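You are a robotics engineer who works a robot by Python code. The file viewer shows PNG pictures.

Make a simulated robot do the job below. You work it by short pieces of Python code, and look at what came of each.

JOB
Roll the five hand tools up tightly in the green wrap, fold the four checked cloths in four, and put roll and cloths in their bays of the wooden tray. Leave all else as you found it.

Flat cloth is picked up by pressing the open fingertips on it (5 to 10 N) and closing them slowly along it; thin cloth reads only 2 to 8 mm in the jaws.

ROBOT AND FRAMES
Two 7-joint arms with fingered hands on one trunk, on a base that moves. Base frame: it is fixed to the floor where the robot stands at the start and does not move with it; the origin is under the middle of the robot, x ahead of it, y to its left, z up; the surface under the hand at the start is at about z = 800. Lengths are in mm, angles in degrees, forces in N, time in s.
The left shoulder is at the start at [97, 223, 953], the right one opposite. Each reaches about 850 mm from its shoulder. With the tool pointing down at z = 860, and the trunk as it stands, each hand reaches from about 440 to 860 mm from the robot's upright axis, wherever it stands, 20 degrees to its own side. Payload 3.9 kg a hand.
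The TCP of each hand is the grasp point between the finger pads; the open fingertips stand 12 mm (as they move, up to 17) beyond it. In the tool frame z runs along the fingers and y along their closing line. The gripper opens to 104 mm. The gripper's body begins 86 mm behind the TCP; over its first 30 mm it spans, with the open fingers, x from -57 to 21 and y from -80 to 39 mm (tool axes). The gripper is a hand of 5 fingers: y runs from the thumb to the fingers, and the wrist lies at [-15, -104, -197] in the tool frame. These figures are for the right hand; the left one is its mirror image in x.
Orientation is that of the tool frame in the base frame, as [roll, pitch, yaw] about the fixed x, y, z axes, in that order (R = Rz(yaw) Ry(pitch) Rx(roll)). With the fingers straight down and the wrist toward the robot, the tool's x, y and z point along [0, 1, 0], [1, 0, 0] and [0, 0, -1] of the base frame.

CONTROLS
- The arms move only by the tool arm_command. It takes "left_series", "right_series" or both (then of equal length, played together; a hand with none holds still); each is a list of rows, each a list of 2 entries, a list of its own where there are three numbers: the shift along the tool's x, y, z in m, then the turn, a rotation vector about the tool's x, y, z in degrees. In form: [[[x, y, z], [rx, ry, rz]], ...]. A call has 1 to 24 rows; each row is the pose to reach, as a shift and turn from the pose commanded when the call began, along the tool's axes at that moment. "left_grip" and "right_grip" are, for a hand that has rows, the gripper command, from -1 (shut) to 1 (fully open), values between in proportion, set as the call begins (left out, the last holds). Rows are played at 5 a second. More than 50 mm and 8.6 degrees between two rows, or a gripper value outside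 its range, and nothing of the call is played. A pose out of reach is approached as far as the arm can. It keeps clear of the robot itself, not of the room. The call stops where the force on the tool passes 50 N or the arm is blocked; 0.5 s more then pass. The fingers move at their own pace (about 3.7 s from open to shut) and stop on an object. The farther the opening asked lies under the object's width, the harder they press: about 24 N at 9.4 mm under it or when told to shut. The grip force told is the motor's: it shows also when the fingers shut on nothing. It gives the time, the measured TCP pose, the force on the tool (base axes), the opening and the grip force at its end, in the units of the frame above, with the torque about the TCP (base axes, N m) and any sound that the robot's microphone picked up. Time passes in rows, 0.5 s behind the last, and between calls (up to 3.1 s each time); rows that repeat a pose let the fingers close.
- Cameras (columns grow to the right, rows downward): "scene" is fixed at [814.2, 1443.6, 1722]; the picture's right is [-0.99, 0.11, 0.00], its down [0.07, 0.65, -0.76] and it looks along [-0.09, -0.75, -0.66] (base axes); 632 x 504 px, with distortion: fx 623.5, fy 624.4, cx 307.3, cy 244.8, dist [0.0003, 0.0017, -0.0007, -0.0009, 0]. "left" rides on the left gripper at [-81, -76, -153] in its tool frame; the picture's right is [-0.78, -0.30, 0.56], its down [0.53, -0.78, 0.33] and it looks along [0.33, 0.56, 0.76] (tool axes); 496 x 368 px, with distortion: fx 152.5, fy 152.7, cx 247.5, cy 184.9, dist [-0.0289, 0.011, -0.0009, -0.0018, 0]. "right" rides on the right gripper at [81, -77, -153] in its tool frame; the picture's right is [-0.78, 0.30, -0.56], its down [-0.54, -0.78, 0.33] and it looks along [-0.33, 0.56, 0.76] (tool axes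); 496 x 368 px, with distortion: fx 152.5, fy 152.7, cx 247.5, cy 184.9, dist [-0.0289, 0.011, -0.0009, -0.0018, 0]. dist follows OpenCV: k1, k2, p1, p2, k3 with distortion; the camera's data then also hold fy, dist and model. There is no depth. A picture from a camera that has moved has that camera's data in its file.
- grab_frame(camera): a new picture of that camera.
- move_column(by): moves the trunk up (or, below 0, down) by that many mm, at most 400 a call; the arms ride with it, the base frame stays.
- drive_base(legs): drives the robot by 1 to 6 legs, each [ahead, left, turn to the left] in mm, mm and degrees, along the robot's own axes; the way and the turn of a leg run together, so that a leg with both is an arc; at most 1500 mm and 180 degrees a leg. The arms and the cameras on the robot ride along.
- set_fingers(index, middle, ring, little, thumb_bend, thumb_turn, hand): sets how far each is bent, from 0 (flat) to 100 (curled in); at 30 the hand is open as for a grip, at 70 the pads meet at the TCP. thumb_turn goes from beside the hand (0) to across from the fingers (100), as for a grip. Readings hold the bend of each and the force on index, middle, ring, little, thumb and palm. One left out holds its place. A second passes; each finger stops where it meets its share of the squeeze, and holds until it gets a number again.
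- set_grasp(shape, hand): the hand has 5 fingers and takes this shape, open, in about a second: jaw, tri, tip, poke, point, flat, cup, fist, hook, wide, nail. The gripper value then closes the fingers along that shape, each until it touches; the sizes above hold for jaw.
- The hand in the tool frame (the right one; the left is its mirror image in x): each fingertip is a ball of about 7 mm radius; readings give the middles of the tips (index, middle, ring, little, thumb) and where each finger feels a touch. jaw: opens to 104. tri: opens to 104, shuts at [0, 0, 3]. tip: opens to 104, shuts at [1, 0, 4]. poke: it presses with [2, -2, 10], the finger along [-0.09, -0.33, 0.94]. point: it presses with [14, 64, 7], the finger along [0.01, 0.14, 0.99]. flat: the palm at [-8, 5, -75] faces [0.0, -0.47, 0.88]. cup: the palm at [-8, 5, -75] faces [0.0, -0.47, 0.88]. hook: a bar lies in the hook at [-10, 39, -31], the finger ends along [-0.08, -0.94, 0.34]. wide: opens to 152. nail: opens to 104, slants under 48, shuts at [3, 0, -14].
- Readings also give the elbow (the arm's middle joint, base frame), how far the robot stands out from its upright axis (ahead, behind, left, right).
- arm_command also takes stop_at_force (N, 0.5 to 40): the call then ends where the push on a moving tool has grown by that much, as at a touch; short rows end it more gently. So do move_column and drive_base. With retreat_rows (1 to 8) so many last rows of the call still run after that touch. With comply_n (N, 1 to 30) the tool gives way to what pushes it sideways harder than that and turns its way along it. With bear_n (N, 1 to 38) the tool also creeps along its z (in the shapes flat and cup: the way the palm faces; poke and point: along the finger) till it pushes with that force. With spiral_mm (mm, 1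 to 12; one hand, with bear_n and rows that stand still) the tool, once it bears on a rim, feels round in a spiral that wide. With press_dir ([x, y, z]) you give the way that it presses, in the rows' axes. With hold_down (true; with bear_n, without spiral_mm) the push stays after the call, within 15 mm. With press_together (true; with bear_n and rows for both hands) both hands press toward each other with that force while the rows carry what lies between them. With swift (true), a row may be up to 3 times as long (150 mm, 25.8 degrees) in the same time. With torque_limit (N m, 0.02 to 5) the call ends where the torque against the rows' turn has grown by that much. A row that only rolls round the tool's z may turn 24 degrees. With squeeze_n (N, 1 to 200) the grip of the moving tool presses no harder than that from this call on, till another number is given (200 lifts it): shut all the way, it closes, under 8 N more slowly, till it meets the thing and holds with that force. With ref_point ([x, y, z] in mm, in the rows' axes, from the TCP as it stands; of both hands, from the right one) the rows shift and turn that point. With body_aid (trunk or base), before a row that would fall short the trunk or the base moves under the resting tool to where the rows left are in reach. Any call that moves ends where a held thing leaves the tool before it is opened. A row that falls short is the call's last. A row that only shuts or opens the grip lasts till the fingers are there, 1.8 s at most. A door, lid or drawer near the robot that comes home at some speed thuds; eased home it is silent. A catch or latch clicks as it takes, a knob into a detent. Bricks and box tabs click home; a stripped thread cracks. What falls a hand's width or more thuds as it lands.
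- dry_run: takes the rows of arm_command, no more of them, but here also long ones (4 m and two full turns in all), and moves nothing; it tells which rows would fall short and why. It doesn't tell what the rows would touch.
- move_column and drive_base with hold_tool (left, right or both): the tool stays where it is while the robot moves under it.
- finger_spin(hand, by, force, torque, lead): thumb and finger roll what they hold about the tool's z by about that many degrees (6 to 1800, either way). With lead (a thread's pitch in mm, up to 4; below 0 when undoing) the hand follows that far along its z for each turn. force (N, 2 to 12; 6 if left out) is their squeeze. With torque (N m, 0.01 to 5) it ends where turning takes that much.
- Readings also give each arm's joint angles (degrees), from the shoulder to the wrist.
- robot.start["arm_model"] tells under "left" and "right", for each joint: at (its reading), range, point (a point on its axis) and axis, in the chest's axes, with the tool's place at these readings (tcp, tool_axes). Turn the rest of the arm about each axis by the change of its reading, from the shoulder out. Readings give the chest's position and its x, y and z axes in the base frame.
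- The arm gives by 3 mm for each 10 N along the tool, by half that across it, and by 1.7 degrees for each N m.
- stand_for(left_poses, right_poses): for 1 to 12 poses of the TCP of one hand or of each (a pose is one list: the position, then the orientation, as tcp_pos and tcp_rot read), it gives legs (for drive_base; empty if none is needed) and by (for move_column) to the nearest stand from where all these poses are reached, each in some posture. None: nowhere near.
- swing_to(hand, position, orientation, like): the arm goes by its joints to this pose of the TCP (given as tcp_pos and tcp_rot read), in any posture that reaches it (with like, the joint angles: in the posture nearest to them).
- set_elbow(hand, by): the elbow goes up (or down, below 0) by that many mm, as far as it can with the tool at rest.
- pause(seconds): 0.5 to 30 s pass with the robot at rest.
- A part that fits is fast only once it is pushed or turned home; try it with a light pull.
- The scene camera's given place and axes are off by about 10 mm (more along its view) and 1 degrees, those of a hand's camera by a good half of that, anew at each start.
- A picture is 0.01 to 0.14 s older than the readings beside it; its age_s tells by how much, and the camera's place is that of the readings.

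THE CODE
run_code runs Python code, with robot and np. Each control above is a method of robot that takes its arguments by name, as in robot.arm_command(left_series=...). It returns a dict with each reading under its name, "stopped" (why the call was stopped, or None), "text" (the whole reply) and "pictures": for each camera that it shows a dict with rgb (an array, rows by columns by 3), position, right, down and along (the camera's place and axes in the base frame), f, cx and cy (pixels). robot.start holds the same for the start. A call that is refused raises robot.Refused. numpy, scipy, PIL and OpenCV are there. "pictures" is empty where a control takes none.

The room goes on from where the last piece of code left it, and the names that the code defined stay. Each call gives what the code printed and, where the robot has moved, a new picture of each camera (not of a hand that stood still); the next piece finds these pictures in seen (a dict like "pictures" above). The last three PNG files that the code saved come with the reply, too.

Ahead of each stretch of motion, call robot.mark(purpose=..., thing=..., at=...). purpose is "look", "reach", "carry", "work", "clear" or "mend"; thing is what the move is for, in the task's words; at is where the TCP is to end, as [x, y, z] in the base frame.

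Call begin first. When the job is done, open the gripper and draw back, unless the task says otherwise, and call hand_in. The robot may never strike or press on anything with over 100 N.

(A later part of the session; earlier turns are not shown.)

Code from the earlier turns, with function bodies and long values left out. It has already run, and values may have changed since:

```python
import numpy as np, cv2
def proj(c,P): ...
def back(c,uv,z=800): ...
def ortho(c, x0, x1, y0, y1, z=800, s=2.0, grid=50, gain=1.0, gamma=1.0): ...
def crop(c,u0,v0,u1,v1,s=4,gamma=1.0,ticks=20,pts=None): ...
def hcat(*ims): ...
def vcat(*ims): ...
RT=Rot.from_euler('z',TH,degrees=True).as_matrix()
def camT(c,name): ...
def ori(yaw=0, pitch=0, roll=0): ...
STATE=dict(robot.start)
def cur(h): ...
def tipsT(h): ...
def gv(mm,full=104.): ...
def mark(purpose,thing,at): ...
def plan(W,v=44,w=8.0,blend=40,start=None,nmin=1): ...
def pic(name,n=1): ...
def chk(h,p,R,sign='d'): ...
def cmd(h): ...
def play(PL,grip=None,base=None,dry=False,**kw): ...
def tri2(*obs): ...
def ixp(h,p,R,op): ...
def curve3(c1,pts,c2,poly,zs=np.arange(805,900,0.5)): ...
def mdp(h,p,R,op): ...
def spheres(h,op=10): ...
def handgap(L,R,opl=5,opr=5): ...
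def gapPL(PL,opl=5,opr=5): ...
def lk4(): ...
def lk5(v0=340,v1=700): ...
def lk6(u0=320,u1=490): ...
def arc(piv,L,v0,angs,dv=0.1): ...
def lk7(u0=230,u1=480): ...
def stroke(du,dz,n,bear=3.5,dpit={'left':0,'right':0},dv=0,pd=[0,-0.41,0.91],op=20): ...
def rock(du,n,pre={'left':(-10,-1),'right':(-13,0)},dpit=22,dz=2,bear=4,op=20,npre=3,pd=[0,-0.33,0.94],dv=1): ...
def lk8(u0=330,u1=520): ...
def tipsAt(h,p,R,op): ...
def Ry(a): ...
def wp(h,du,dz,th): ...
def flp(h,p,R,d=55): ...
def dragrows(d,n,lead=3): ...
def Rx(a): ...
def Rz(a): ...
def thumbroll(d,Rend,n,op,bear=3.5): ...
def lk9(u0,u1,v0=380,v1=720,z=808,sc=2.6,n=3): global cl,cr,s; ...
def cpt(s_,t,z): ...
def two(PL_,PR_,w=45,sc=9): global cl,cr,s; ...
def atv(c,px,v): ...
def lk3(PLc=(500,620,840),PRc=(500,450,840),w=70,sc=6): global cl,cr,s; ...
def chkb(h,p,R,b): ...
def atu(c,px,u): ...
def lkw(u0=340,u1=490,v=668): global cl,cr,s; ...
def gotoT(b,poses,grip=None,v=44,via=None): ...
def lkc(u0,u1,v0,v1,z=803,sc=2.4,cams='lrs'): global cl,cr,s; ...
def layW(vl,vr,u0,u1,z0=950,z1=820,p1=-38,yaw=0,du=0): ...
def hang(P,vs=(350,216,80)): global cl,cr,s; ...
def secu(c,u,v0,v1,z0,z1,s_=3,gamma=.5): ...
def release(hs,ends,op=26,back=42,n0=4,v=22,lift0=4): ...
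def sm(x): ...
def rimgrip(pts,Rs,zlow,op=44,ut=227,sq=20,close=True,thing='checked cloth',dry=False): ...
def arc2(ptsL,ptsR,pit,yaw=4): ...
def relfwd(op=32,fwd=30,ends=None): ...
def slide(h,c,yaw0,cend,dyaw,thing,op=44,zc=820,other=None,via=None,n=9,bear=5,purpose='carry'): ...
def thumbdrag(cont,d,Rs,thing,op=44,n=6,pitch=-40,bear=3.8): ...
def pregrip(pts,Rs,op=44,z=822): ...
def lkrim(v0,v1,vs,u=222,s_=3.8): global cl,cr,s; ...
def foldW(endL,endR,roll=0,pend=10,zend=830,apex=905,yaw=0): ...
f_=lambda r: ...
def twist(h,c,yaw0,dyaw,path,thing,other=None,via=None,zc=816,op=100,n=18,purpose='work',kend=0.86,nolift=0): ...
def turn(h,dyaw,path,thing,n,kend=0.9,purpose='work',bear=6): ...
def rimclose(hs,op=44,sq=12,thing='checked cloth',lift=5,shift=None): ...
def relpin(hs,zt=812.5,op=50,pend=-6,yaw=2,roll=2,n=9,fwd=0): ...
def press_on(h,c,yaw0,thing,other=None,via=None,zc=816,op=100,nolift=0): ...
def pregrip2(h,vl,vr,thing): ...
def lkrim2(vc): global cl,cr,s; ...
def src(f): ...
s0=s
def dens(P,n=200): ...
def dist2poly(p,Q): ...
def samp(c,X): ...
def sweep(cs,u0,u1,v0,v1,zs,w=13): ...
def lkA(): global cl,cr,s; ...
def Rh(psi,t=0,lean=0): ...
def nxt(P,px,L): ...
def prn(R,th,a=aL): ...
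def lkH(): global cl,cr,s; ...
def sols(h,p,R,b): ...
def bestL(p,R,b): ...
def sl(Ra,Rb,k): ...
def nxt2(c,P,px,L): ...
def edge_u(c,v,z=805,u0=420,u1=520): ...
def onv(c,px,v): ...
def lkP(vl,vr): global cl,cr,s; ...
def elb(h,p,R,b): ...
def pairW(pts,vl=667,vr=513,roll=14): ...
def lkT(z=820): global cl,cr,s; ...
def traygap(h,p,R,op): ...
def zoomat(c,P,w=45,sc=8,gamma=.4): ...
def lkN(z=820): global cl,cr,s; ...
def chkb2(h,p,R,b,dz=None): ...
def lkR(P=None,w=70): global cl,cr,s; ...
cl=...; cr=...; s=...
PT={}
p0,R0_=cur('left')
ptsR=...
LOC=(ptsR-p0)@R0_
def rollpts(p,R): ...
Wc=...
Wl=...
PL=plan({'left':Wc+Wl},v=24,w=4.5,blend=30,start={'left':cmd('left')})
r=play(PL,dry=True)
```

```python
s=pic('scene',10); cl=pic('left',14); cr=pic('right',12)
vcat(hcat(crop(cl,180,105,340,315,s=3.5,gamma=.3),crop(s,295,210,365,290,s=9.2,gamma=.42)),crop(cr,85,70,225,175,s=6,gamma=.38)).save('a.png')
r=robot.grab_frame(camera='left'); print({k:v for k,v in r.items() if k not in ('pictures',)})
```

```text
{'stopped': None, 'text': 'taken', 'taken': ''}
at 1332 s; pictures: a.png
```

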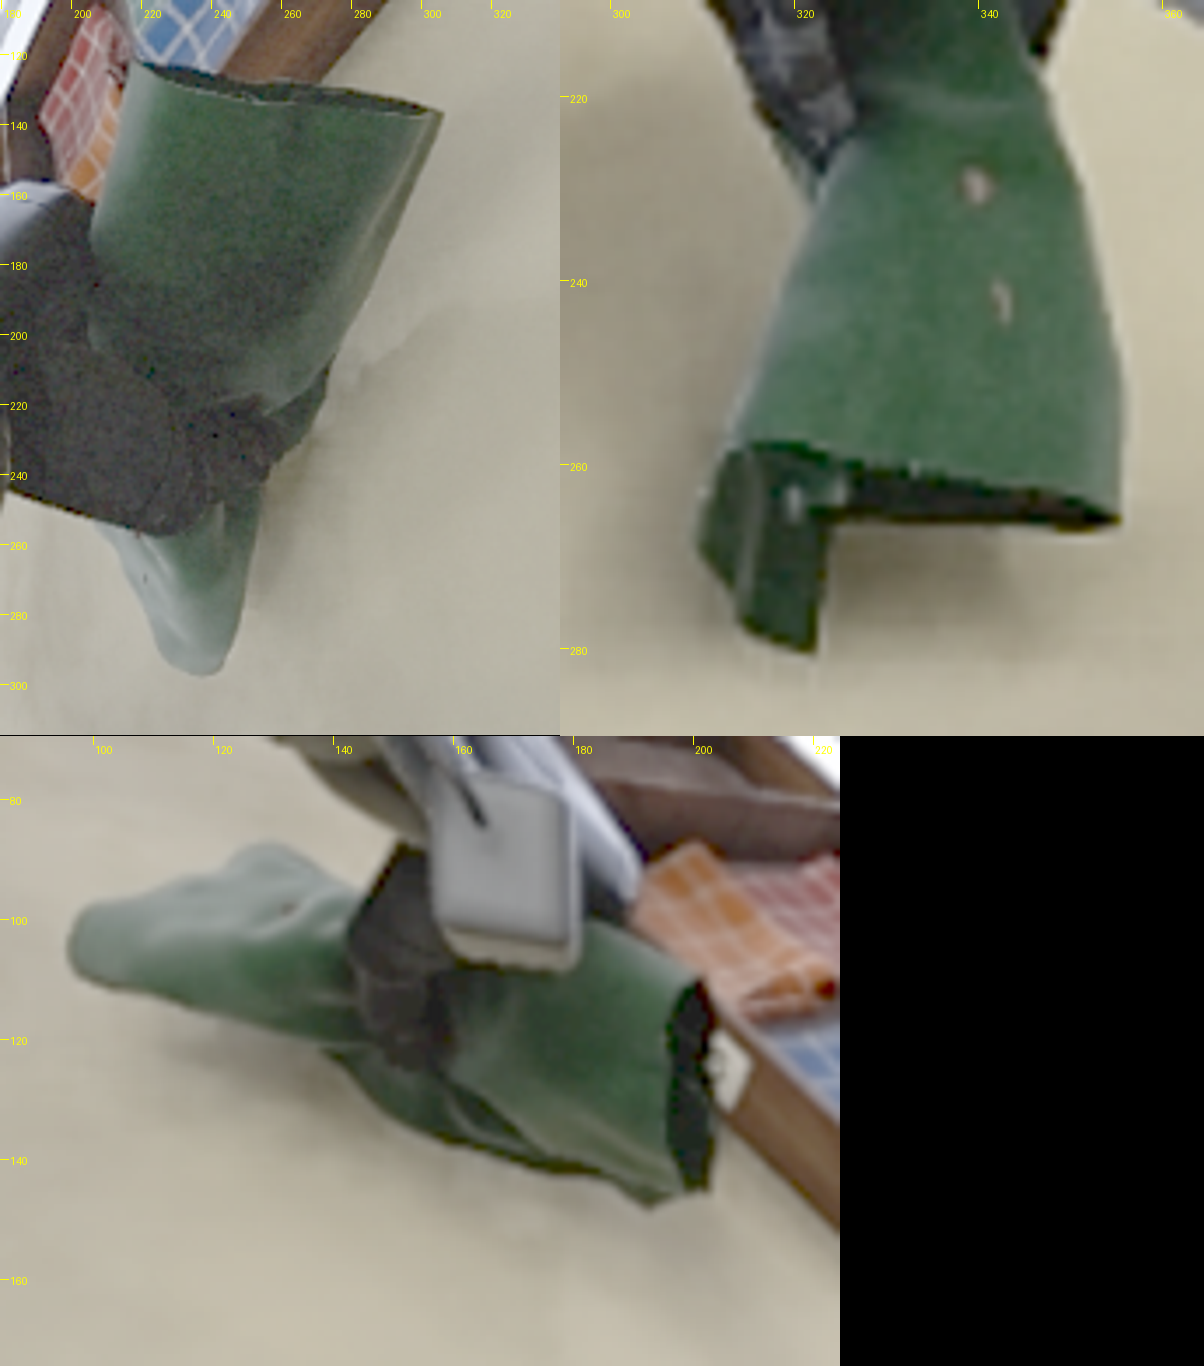

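```python
PT={}
PT['Rlow']=tri2((cl,306,137),(cr,202,145))
PT['Rtop']=tri2((cl,217,123),(cr,201,110))
PT['spot']=tri2((cl,221,270),(s,342.5,242),(cr,119,100))
PT['spot1']=tri2((cr,133,98),(s,340,229.5))
PT['Lnear']=tri2((cl,240,297),(s,355.5,266))
PT['Lnear2']=tri2((cr,96.5,107),(s,355.5,266))
PT['Lfar']=tri2((cr,129,87.5),(s,316,257.5))
for k,v in PT.items(): print(k,v)
print(np.asarray(back(s,(322,280.5),803.)).ravel())
r=robot.dry_run(left_series=[[[0,0,0],[0,0,0]]]); print(r['text'])
```

```text
Rlow (array([543.3, 433.3, 878.5]), [3.7, 3.7])
Rtop (array([547.6, 462.7, 946.8]), [1.8, 1.8])
spot (array([479.7, 608.4, 872.6]), [2.2, 2.1, 4.2])
spot1 (array([491.5, 586.2, 889.2]), [0.1, 0.1])
Lnear (array([446.9, 634.7, 834.6]), [0.4, 0.4])
Lnear2 (array([446.3, 636.8, 836.5]), [0.1, 0.1])
Lfar (array([526.1, 662.7, 865.5]), [2.2, 2.2])
[513.9 662.6 803. ]
every row is in reach
left fingertips at the last pose, as now bent (base frame): [[670.0, 345.0, 866.0], [676.0, 360.0, 871.0], [680.0, 375.0, 878.0], [680.0, 386.0, 895.0], [644.0, 357.0, 868.0]]
at 1332 s; pictures: scene
```

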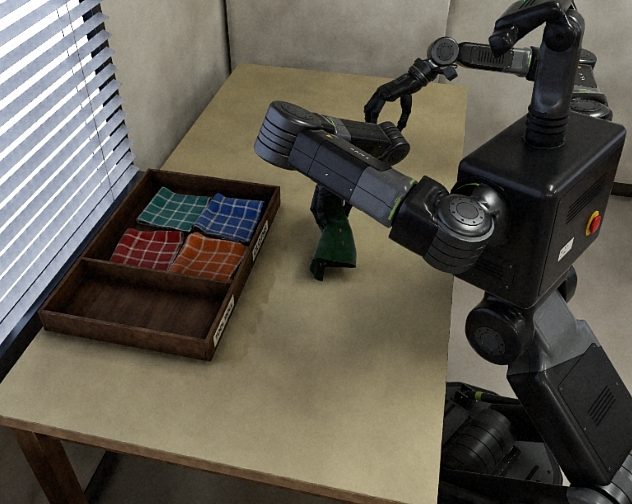

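```python
Wd=[(np.array([543,540,852.]),ori(-2,2,16)),(np.array([566,540,833.]),ori(-5,0,13)),(np.array([578,540,820.]),ori(-8,-4,4)),(np.array([580,540,816.]),ori(-8,-5,0))]
PL=plan({'left':Wd},v=11,w=3.0,blend=12,start={'left':cmd('left')}); r=play(PL,dry=True); print(min(traygap('left',a,c,78)[0] for a,c in PL['left']))
if 'every row is in reach' in r['text']:
    mark('mend','tool roll in the green wrap',(580,540,816))
    play(PL)
    print(tipsT('left'),STATE.get('left_touch'))
    lkR()
```

```text
dry 12 every row is in reach
left fingertips at the last pose, as now bent (base frame): [[726.0, 325.0, 812.0], [734.0, 340.0, 812.0], [740.0, 356.0, 815.0], [743.0, 370.0, 828.0], [701.0, 341.0, 811.0]]
25.3
left T [579.4 540.4 815.9] ypr [-8.  -5.1 -0. ] F [-0.5 -0.4  1.1] gap 12.6 gf 4.2 ff [0.0, 0.0, 0.0, 0.0, 1.8, 0.0] q [ 103.   26. -123.  120.   45.  -84.  128.]
[[589.5 532.6 812.8]
 [588.5 550.1 813.4]
 [590.1 566.6 816.7]
 [592.3 581.6 827.9]
 [559.7 541.7 811.3]] [None, None, None, None, [-0.2, -16.0, -2.9]]
at 1336 s; pictures: scene, left, a.png
```

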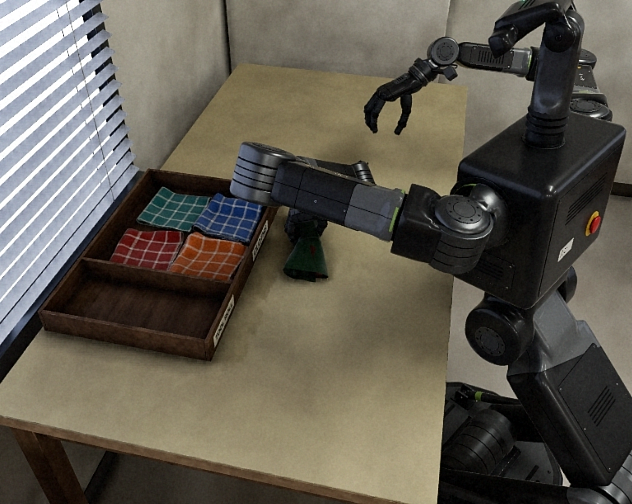

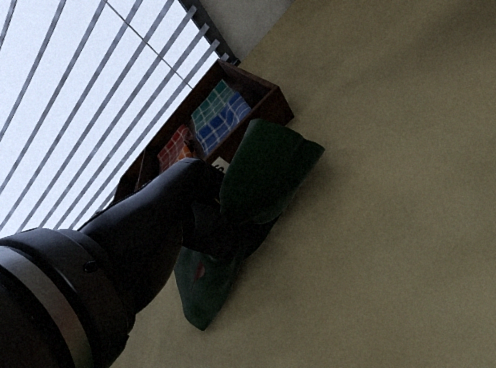

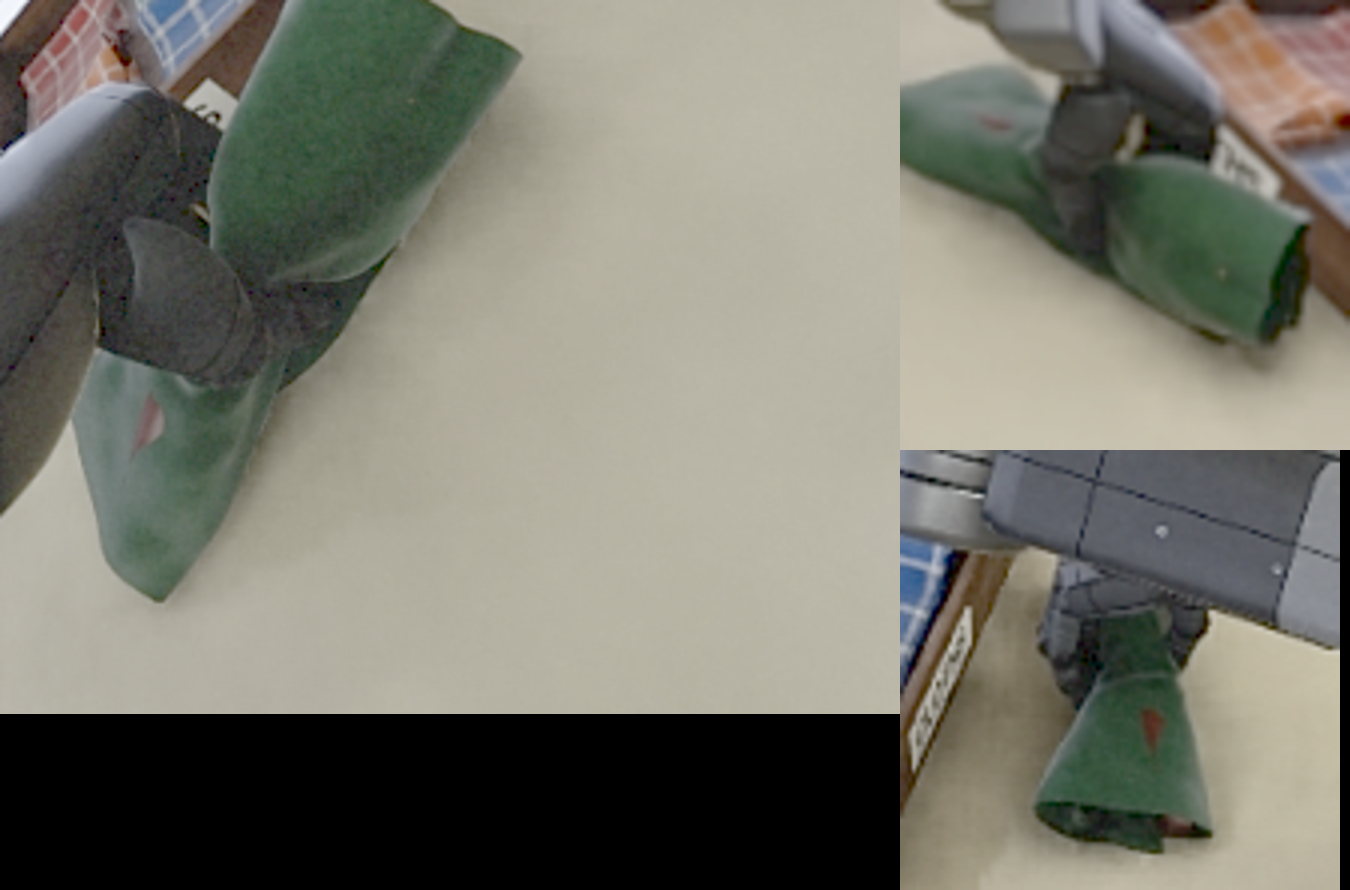

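```python
p,R=cmd('left'); n=13
rows=[(np.array([580-4*min(1,(i+1)/8),540,816+1.0*min(1,(i+1)/8)]),ori(-8+6*min(1,(i+1)/10),-5+4*min(1,(i+1)/8),0)) for i in range(n)]
mark('mend','tool roll in the green wrap',rows[-1][0])
play({'left':rows},grip={'left':gv(80)})
print(tipsT('left'),STATE.get('left_touch'))
lkR()
vcat(hcat(ortho(cl,490,660,400,700,z=815,s=2.5,gamma=.33,grid=20),ortho(cr,490,660,400,700,z=815,s=2.5,gamma=.4,grid=20)),hcat(ortho(s,490,660,400,700,z=815,s=2.5,gamma=.45,grid=20),crop(s,275,235,340,290,s=8,gamma=.38))).save('b.png')
```

```text
left T [576.1 540.9 816.1] ypr [-2.  -0.9  0. ] F [-0.1 -0.1 -0.1] gap 79.1 gf 0.1 ff [0.0, 0.0, 0.0, 0.0, 0.0, 0.0] q [ 103.   26. -120.  117.   51.  -85.  129.]
[[623.1 531.6 813.4]
 [623.6 550.7 813.4]
 [625.2 567.3 817.3]
 [624.9 582.2 832.1]
 [528.5 542.4 812.6]] [None, None, None, None, [-0.2, -16.0, -2.9]]
at 1339 s; pictures: scene, left, a.png, b.png
```

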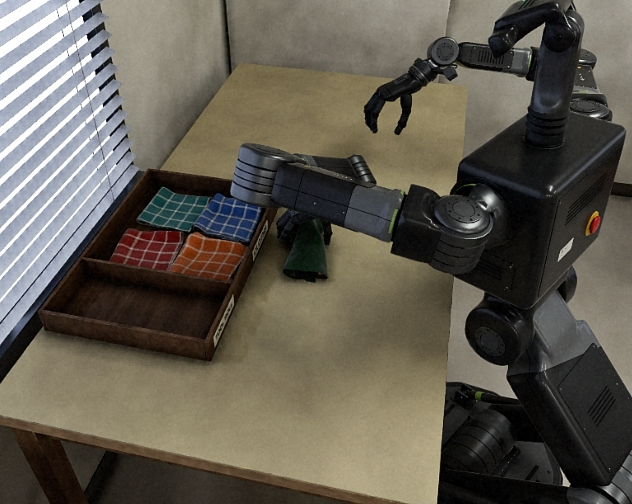

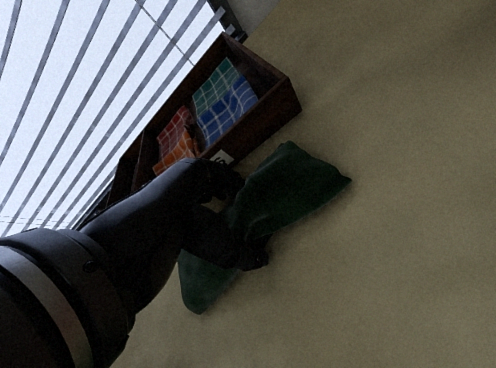

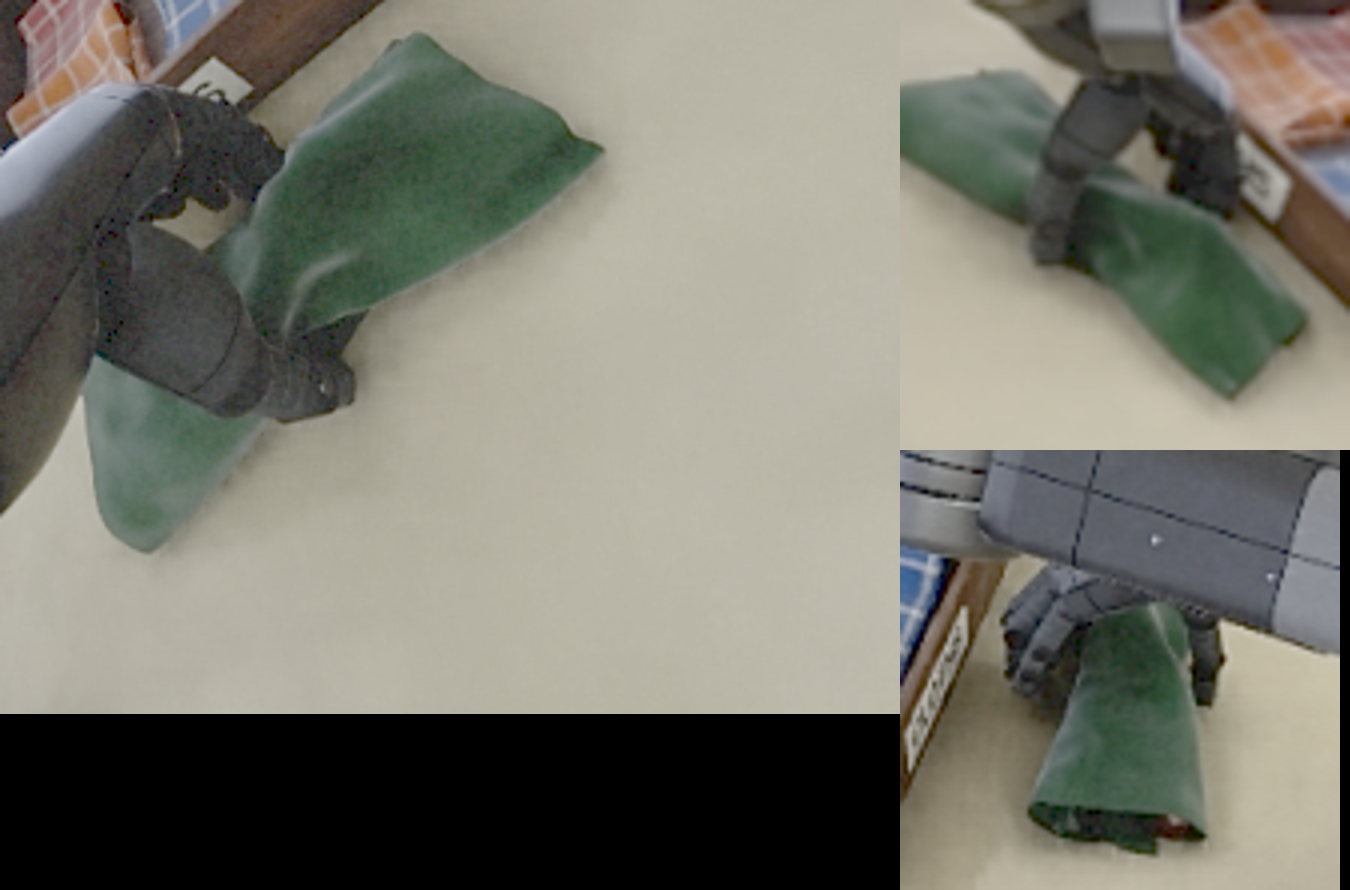

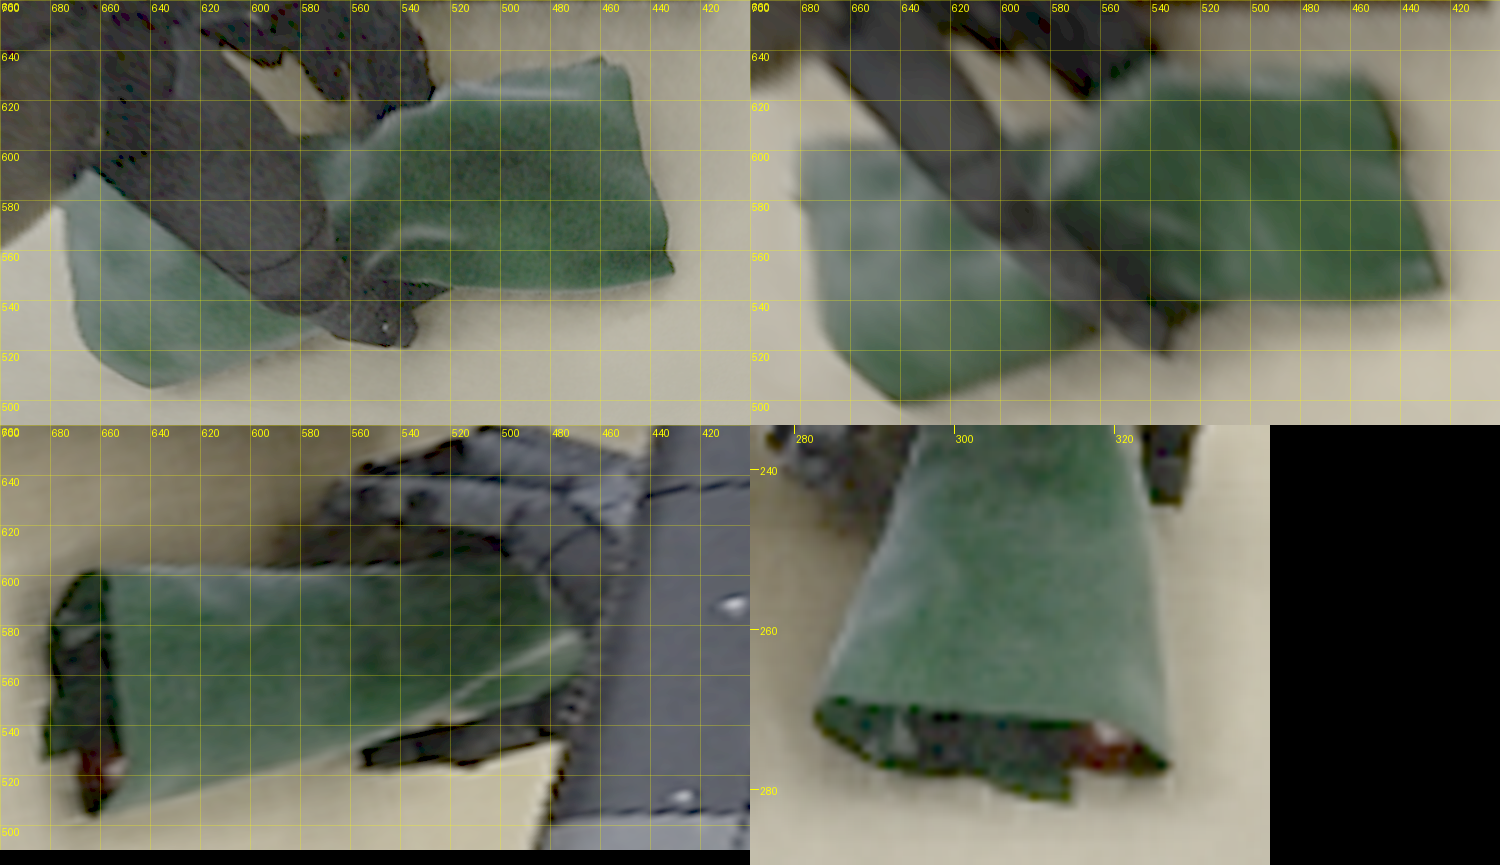

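```python
s=pic('scene',30); cl=pic('left',16); cr=pic('right',16)
vcat(crop(s,275,255,335,290,s=22,gamma=.33),hcat(crop(cl,170,240,270,325,s=6,gamma=.3),crop(cr,125,85,225,170,s=7,gamma=.36))).save('a.png')
for z in (806,812,818,824): print(z,np.asarray(back(s,(318.5,274.5),float(z))).ravel(),np.asarray(back(s,(326.5,277),float(z))).ravel(),np.asarray(back(s,(282.5,270.5),float(z))).ravel())
import os; print([f for f in os.listdir('.') if f.endswith('.png')][:50])
```

```text
806 [524.7 648.8 806. ] [506.1 652.7 806. ] [604.9 654.1 806. ]
812 [523.5 655.1 812. ] [504.9 659.  812. ] [603.1 660.4 812. ]
818 [522.2 661.5 818. ] [503.7 665.3 818. ] [601.3 666.7 818. ]
824 [520.9 667.8 824. ] [502.6 671.6 824. ] [599.5 673.  824. ]
['o3.png', 'a.png', 'c.png', 's.png', 'o1.png', 'o2.png', 'b.png']
at 1339 s; pictures: a.png
```

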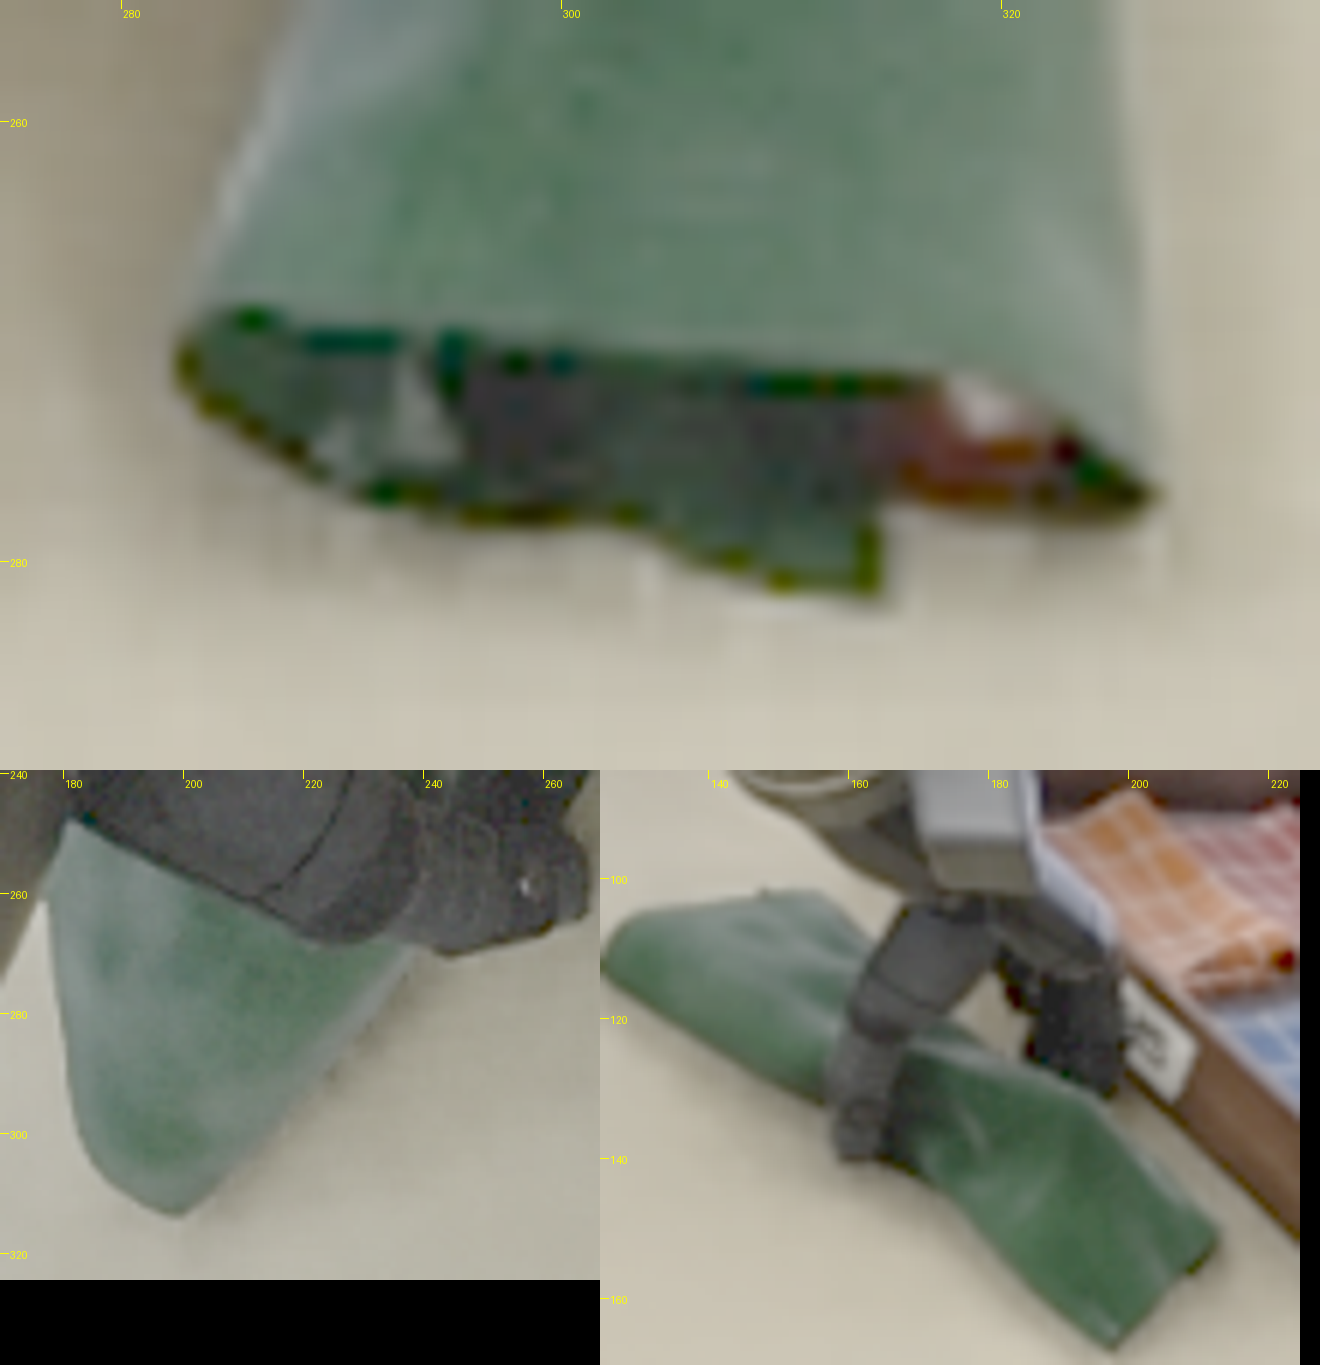

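```python
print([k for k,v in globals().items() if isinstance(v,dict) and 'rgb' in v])
s0=camT(robot.start['pictures']['scene']) if True else None
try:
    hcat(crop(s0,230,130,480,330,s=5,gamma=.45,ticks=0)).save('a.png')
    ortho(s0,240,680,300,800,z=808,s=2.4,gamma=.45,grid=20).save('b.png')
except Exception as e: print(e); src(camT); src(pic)
```

```text
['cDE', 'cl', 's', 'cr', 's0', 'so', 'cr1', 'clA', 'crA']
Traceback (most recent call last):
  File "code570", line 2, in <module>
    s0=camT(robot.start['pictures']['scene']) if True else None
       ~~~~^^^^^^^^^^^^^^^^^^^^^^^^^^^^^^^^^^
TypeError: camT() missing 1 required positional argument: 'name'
at 1339 s; pictures: none, as the robot has not moved
```

```python
sS=camT(robot.start['pictures']['scene'],'scene')
hcat(crop(sS,130,100,500,400,s=3.5,gamma=.45,ticks=0)).save('a.png')
ortho(sS,240,680,300,800,z=808,s=2.4,gamma=.45,grid=20).save('b.png')
```

```text
at 1339 s; pictures: a.png, b.png
```

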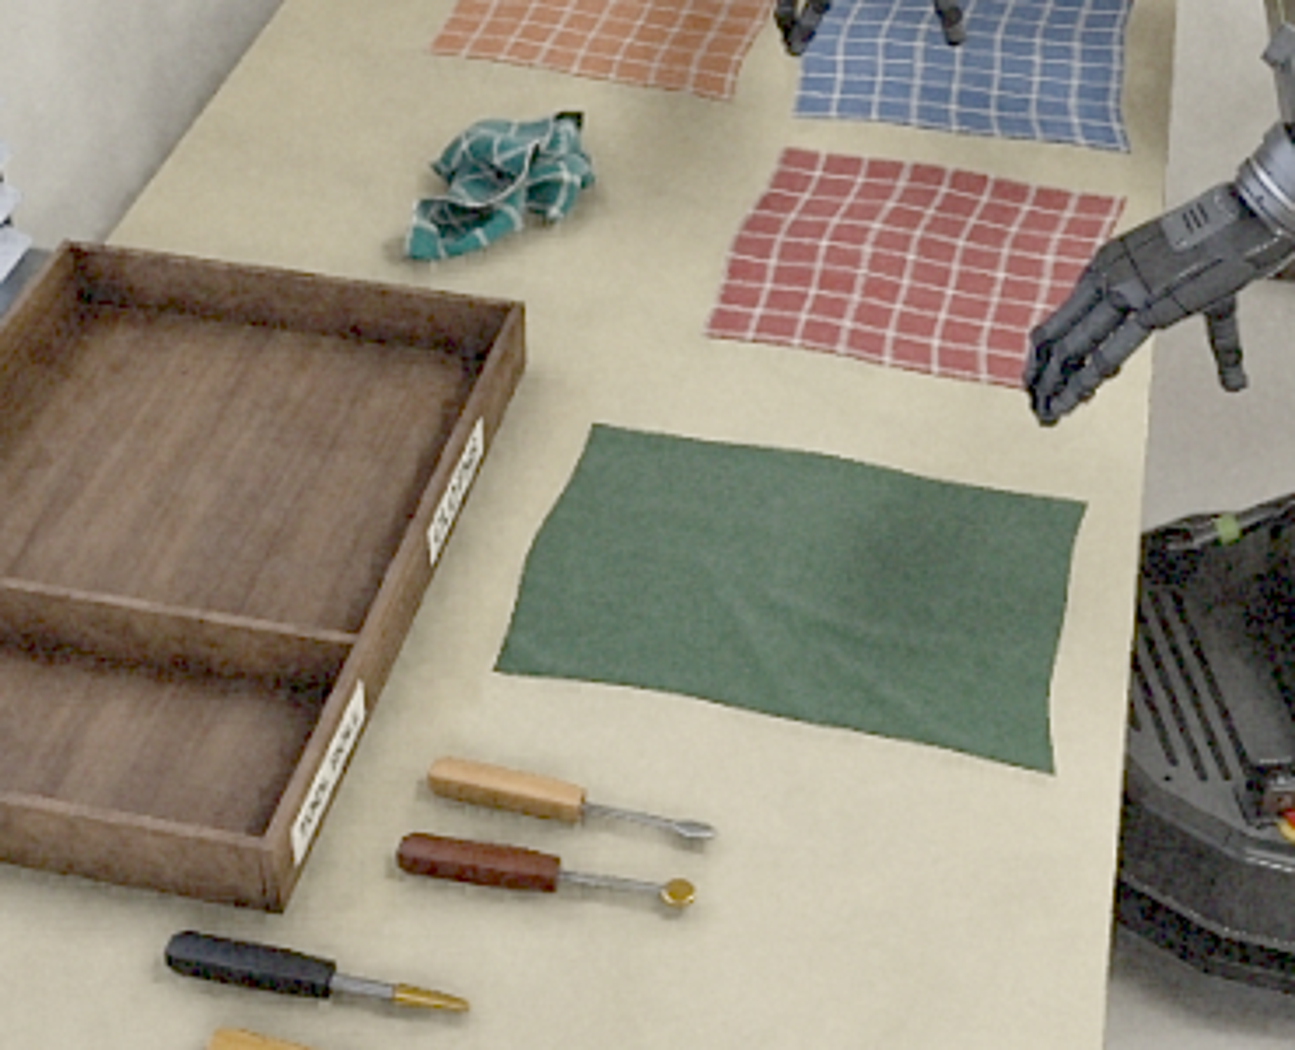

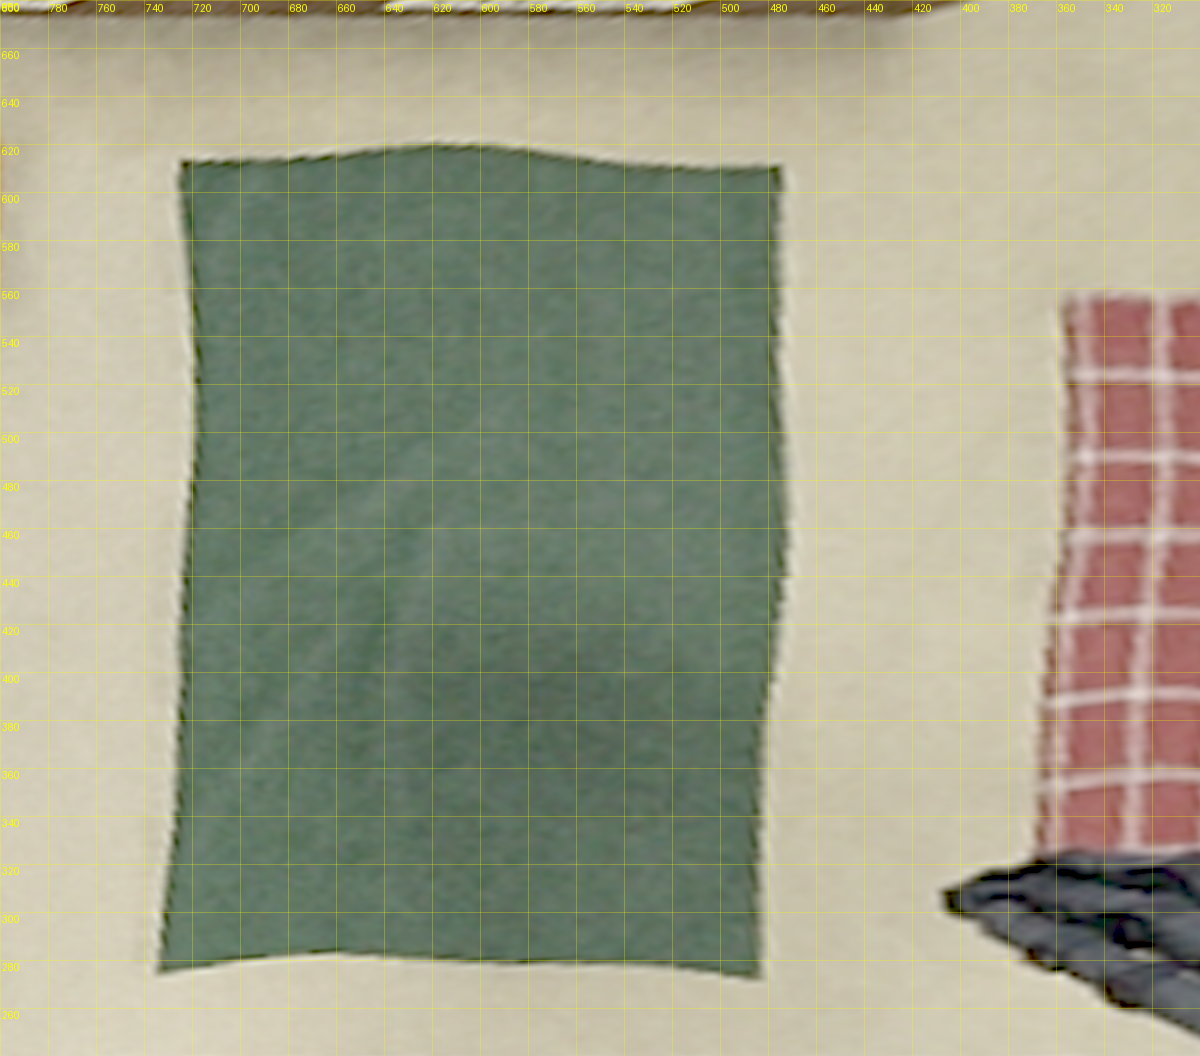

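```python
import linecache
ks=[k for k in linecache.cache if k.startswith('code')]
print(len(ks),ks[:3],ks[-3:])
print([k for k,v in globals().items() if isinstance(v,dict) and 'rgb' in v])
for k in ['cDE','s0','so','cr1']:
    print(k,globals()[k]['rgb'].shape,np.round(globals()[k]['position']))
ims=[crop(globals()[k],0,0,496,368,s=1.4,gamma=.4,ticks=0) for k in ['cDE','cr1']]+[crop(globals()[k],100,60,596,428,s=1.4,gamma=.45,ticks=0) for k in ['s0','so']]
vcat(hcat(*ims[:2]),hcat(*ims[2:])).save('a.png')
```

```text
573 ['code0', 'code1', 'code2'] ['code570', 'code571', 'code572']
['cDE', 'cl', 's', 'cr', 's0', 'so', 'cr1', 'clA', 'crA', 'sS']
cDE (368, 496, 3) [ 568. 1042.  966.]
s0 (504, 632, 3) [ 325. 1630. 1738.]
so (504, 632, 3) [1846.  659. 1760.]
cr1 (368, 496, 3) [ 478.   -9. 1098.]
at 1339 s; pictures: a.png
```

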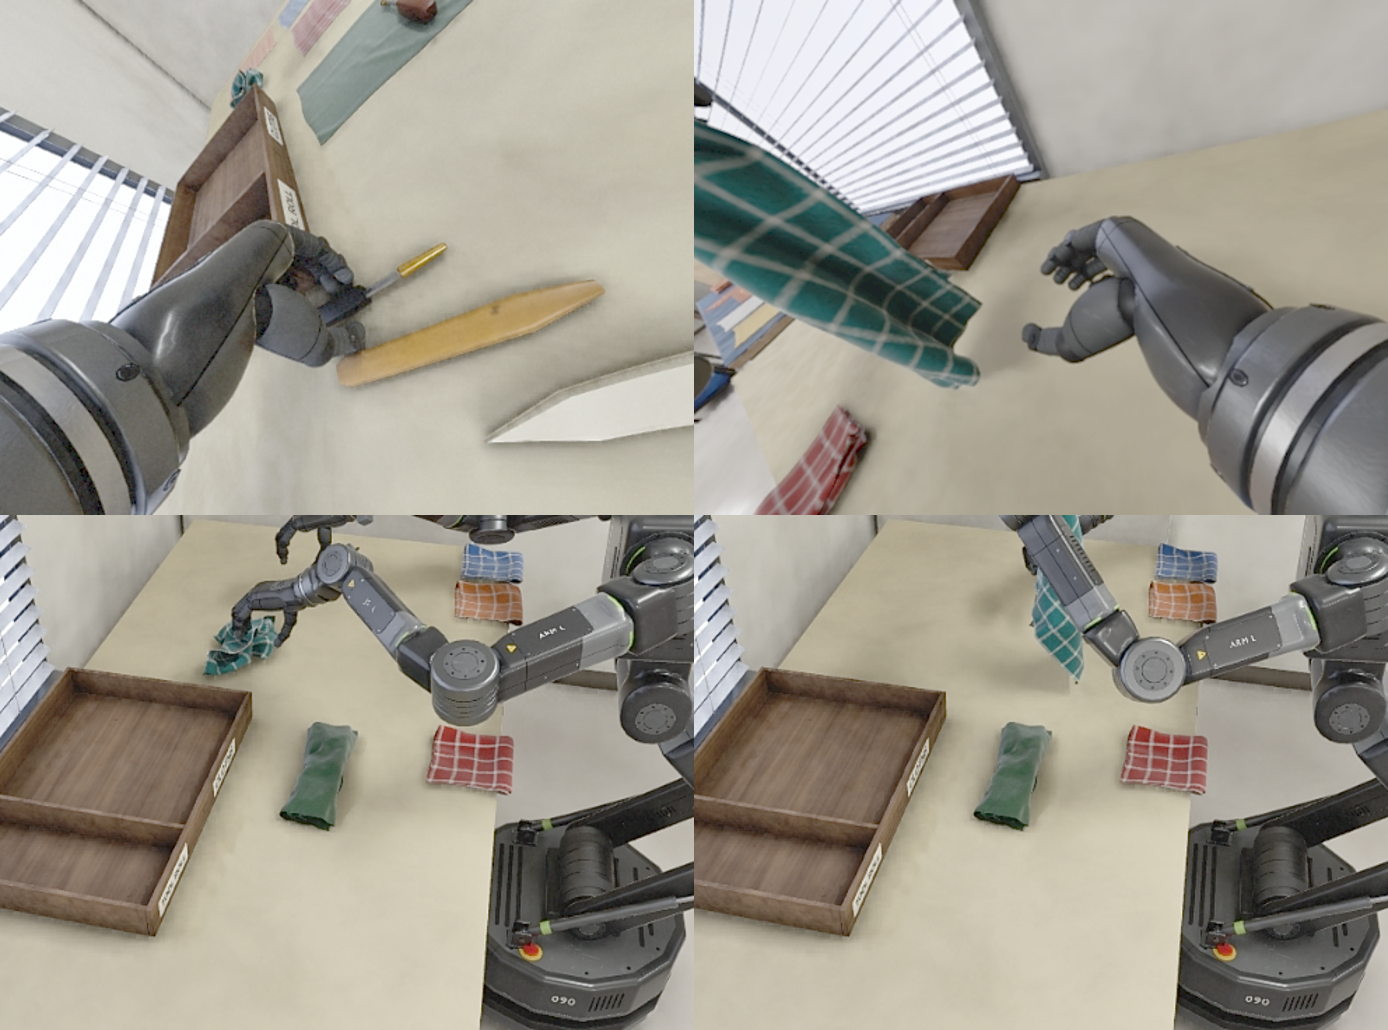

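```python
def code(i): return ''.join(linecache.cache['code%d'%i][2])
idx=[i for i in range(560) if 'code%d'%i in linecache.cache and 'gv(11)' in code(i)]; print(idx)
import re
k=idx[-1] if idx else 0
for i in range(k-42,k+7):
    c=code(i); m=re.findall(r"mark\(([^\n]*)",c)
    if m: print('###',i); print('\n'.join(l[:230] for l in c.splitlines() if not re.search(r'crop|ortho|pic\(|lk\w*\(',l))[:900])
```

```text
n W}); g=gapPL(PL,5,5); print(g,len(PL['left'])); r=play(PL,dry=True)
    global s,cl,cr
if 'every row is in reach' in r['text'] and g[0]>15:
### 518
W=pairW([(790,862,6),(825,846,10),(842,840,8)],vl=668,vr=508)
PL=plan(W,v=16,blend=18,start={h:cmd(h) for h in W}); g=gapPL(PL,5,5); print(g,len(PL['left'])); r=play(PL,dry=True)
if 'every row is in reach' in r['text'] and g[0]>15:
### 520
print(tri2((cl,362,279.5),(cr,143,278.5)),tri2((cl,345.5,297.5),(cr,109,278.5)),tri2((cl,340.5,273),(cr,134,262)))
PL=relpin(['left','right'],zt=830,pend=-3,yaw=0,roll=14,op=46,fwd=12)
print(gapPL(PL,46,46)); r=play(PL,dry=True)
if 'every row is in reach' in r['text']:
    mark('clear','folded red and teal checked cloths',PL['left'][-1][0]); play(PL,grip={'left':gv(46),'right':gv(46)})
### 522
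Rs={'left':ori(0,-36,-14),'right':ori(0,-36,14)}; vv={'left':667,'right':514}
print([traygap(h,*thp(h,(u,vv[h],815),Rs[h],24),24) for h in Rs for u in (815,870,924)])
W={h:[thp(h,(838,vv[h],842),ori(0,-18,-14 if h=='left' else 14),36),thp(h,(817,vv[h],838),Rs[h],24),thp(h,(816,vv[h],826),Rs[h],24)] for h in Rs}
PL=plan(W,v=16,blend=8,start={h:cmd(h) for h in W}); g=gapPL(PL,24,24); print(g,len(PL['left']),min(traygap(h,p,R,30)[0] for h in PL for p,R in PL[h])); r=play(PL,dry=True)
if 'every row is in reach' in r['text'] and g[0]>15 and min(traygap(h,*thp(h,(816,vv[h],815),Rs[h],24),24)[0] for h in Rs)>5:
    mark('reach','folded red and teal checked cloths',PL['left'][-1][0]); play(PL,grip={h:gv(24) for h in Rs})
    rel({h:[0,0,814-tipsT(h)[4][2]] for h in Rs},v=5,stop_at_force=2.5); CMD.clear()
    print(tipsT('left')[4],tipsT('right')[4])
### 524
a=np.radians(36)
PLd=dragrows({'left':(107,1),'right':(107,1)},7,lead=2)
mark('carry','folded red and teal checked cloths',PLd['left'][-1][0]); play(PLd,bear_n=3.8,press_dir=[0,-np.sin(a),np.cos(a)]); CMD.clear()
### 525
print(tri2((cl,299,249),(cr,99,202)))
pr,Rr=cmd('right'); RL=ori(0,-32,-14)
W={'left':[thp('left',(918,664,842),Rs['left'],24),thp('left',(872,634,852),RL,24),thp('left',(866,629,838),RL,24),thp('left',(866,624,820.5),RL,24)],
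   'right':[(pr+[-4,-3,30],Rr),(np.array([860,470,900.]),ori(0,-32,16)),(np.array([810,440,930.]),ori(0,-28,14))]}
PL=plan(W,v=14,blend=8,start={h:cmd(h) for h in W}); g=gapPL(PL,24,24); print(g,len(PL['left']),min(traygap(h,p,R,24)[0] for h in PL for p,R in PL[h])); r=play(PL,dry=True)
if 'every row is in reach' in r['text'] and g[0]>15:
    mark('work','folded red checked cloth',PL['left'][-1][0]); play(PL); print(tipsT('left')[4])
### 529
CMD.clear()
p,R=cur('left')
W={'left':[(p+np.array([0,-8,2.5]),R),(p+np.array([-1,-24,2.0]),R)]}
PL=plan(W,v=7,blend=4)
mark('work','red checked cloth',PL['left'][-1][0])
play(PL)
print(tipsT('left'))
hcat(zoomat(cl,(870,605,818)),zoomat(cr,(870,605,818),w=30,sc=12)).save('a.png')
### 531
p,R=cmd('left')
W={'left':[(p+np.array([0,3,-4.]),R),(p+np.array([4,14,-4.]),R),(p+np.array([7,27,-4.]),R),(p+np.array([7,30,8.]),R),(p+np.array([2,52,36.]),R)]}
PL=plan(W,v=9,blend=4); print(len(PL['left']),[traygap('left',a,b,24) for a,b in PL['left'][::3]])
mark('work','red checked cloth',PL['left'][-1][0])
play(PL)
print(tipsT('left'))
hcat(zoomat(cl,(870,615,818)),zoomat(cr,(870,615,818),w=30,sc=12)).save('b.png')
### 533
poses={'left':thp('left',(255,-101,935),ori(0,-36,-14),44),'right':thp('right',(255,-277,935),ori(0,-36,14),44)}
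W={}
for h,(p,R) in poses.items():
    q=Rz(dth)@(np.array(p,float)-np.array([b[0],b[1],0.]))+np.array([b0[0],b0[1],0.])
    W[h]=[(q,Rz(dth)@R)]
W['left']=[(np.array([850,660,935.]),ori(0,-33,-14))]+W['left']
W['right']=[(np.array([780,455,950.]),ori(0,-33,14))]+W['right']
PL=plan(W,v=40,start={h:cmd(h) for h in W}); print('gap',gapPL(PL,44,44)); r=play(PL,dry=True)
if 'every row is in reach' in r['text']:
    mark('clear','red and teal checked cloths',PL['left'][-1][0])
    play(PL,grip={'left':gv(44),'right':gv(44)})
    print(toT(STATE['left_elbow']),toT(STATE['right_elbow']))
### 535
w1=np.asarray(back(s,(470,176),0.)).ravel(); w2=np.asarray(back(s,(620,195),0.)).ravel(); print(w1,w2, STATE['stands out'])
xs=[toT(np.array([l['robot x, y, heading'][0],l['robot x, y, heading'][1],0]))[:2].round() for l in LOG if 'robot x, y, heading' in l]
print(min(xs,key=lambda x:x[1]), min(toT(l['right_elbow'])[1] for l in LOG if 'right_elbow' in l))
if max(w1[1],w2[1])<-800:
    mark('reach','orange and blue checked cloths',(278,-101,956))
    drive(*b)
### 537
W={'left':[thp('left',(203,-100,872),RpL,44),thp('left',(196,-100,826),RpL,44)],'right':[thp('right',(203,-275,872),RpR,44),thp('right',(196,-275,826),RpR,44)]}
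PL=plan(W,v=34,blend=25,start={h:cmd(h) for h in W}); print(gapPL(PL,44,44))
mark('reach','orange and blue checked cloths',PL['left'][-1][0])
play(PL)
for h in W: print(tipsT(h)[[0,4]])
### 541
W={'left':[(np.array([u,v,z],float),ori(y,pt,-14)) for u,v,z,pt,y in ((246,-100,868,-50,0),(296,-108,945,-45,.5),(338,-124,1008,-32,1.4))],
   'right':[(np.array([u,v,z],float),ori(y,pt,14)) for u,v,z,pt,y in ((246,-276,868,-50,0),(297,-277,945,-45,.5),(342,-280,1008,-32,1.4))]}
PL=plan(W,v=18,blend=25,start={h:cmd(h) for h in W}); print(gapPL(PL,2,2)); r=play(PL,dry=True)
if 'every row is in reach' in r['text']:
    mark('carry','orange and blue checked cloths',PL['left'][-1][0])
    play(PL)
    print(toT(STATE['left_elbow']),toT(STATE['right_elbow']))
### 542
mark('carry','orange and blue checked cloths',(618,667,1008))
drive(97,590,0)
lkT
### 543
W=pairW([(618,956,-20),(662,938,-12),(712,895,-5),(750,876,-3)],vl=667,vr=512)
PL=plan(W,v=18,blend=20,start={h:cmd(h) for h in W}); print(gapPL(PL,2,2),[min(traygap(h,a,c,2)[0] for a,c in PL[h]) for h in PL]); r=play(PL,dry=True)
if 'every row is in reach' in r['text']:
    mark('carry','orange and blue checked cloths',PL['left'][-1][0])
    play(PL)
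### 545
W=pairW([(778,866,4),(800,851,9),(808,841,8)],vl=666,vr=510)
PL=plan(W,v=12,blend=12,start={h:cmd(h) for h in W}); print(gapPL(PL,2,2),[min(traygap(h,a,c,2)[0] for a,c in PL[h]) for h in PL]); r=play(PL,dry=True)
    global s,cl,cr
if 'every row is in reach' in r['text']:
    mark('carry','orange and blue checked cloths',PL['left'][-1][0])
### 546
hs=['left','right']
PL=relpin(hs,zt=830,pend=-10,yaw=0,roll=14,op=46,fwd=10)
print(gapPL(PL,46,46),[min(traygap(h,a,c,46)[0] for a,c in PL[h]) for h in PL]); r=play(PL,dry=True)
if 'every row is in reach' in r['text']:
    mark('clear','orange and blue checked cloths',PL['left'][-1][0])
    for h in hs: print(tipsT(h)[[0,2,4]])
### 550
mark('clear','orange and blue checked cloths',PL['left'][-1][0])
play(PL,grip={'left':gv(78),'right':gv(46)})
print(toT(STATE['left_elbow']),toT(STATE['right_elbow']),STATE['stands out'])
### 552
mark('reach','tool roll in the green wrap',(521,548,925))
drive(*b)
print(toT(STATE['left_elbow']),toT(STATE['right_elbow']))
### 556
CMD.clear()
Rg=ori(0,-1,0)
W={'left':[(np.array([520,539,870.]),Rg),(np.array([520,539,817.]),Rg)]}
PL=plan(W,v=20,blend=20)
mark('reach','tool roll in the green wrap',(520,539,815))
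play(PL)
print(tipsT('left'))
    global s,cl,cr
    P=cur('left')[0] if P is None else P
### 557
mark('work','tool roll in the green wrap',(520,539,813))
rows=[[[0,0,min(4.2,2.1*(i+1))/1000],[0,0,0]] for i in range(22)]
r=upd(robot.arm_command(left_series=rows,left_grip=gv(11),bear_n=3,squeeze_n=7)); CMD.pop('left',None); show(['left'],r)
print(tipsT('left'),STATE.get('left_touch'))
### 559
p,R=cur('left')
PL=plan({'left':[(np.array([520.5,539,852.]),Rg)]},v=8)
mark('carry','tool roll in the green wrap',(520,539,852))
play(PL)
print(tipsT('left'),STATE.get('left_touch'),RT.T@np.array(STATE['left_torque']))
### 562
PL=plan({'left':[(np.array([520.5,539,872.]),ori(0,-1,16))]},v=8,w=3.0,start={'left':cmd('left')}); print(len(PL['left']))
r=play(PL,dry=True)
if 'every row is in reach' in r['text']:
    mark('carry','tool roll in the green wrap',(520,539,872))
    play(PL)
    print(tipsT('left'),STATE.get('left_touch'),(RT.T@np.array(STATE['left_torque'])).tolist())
at 1339 s; pictures: none, as the robot has not moved
```

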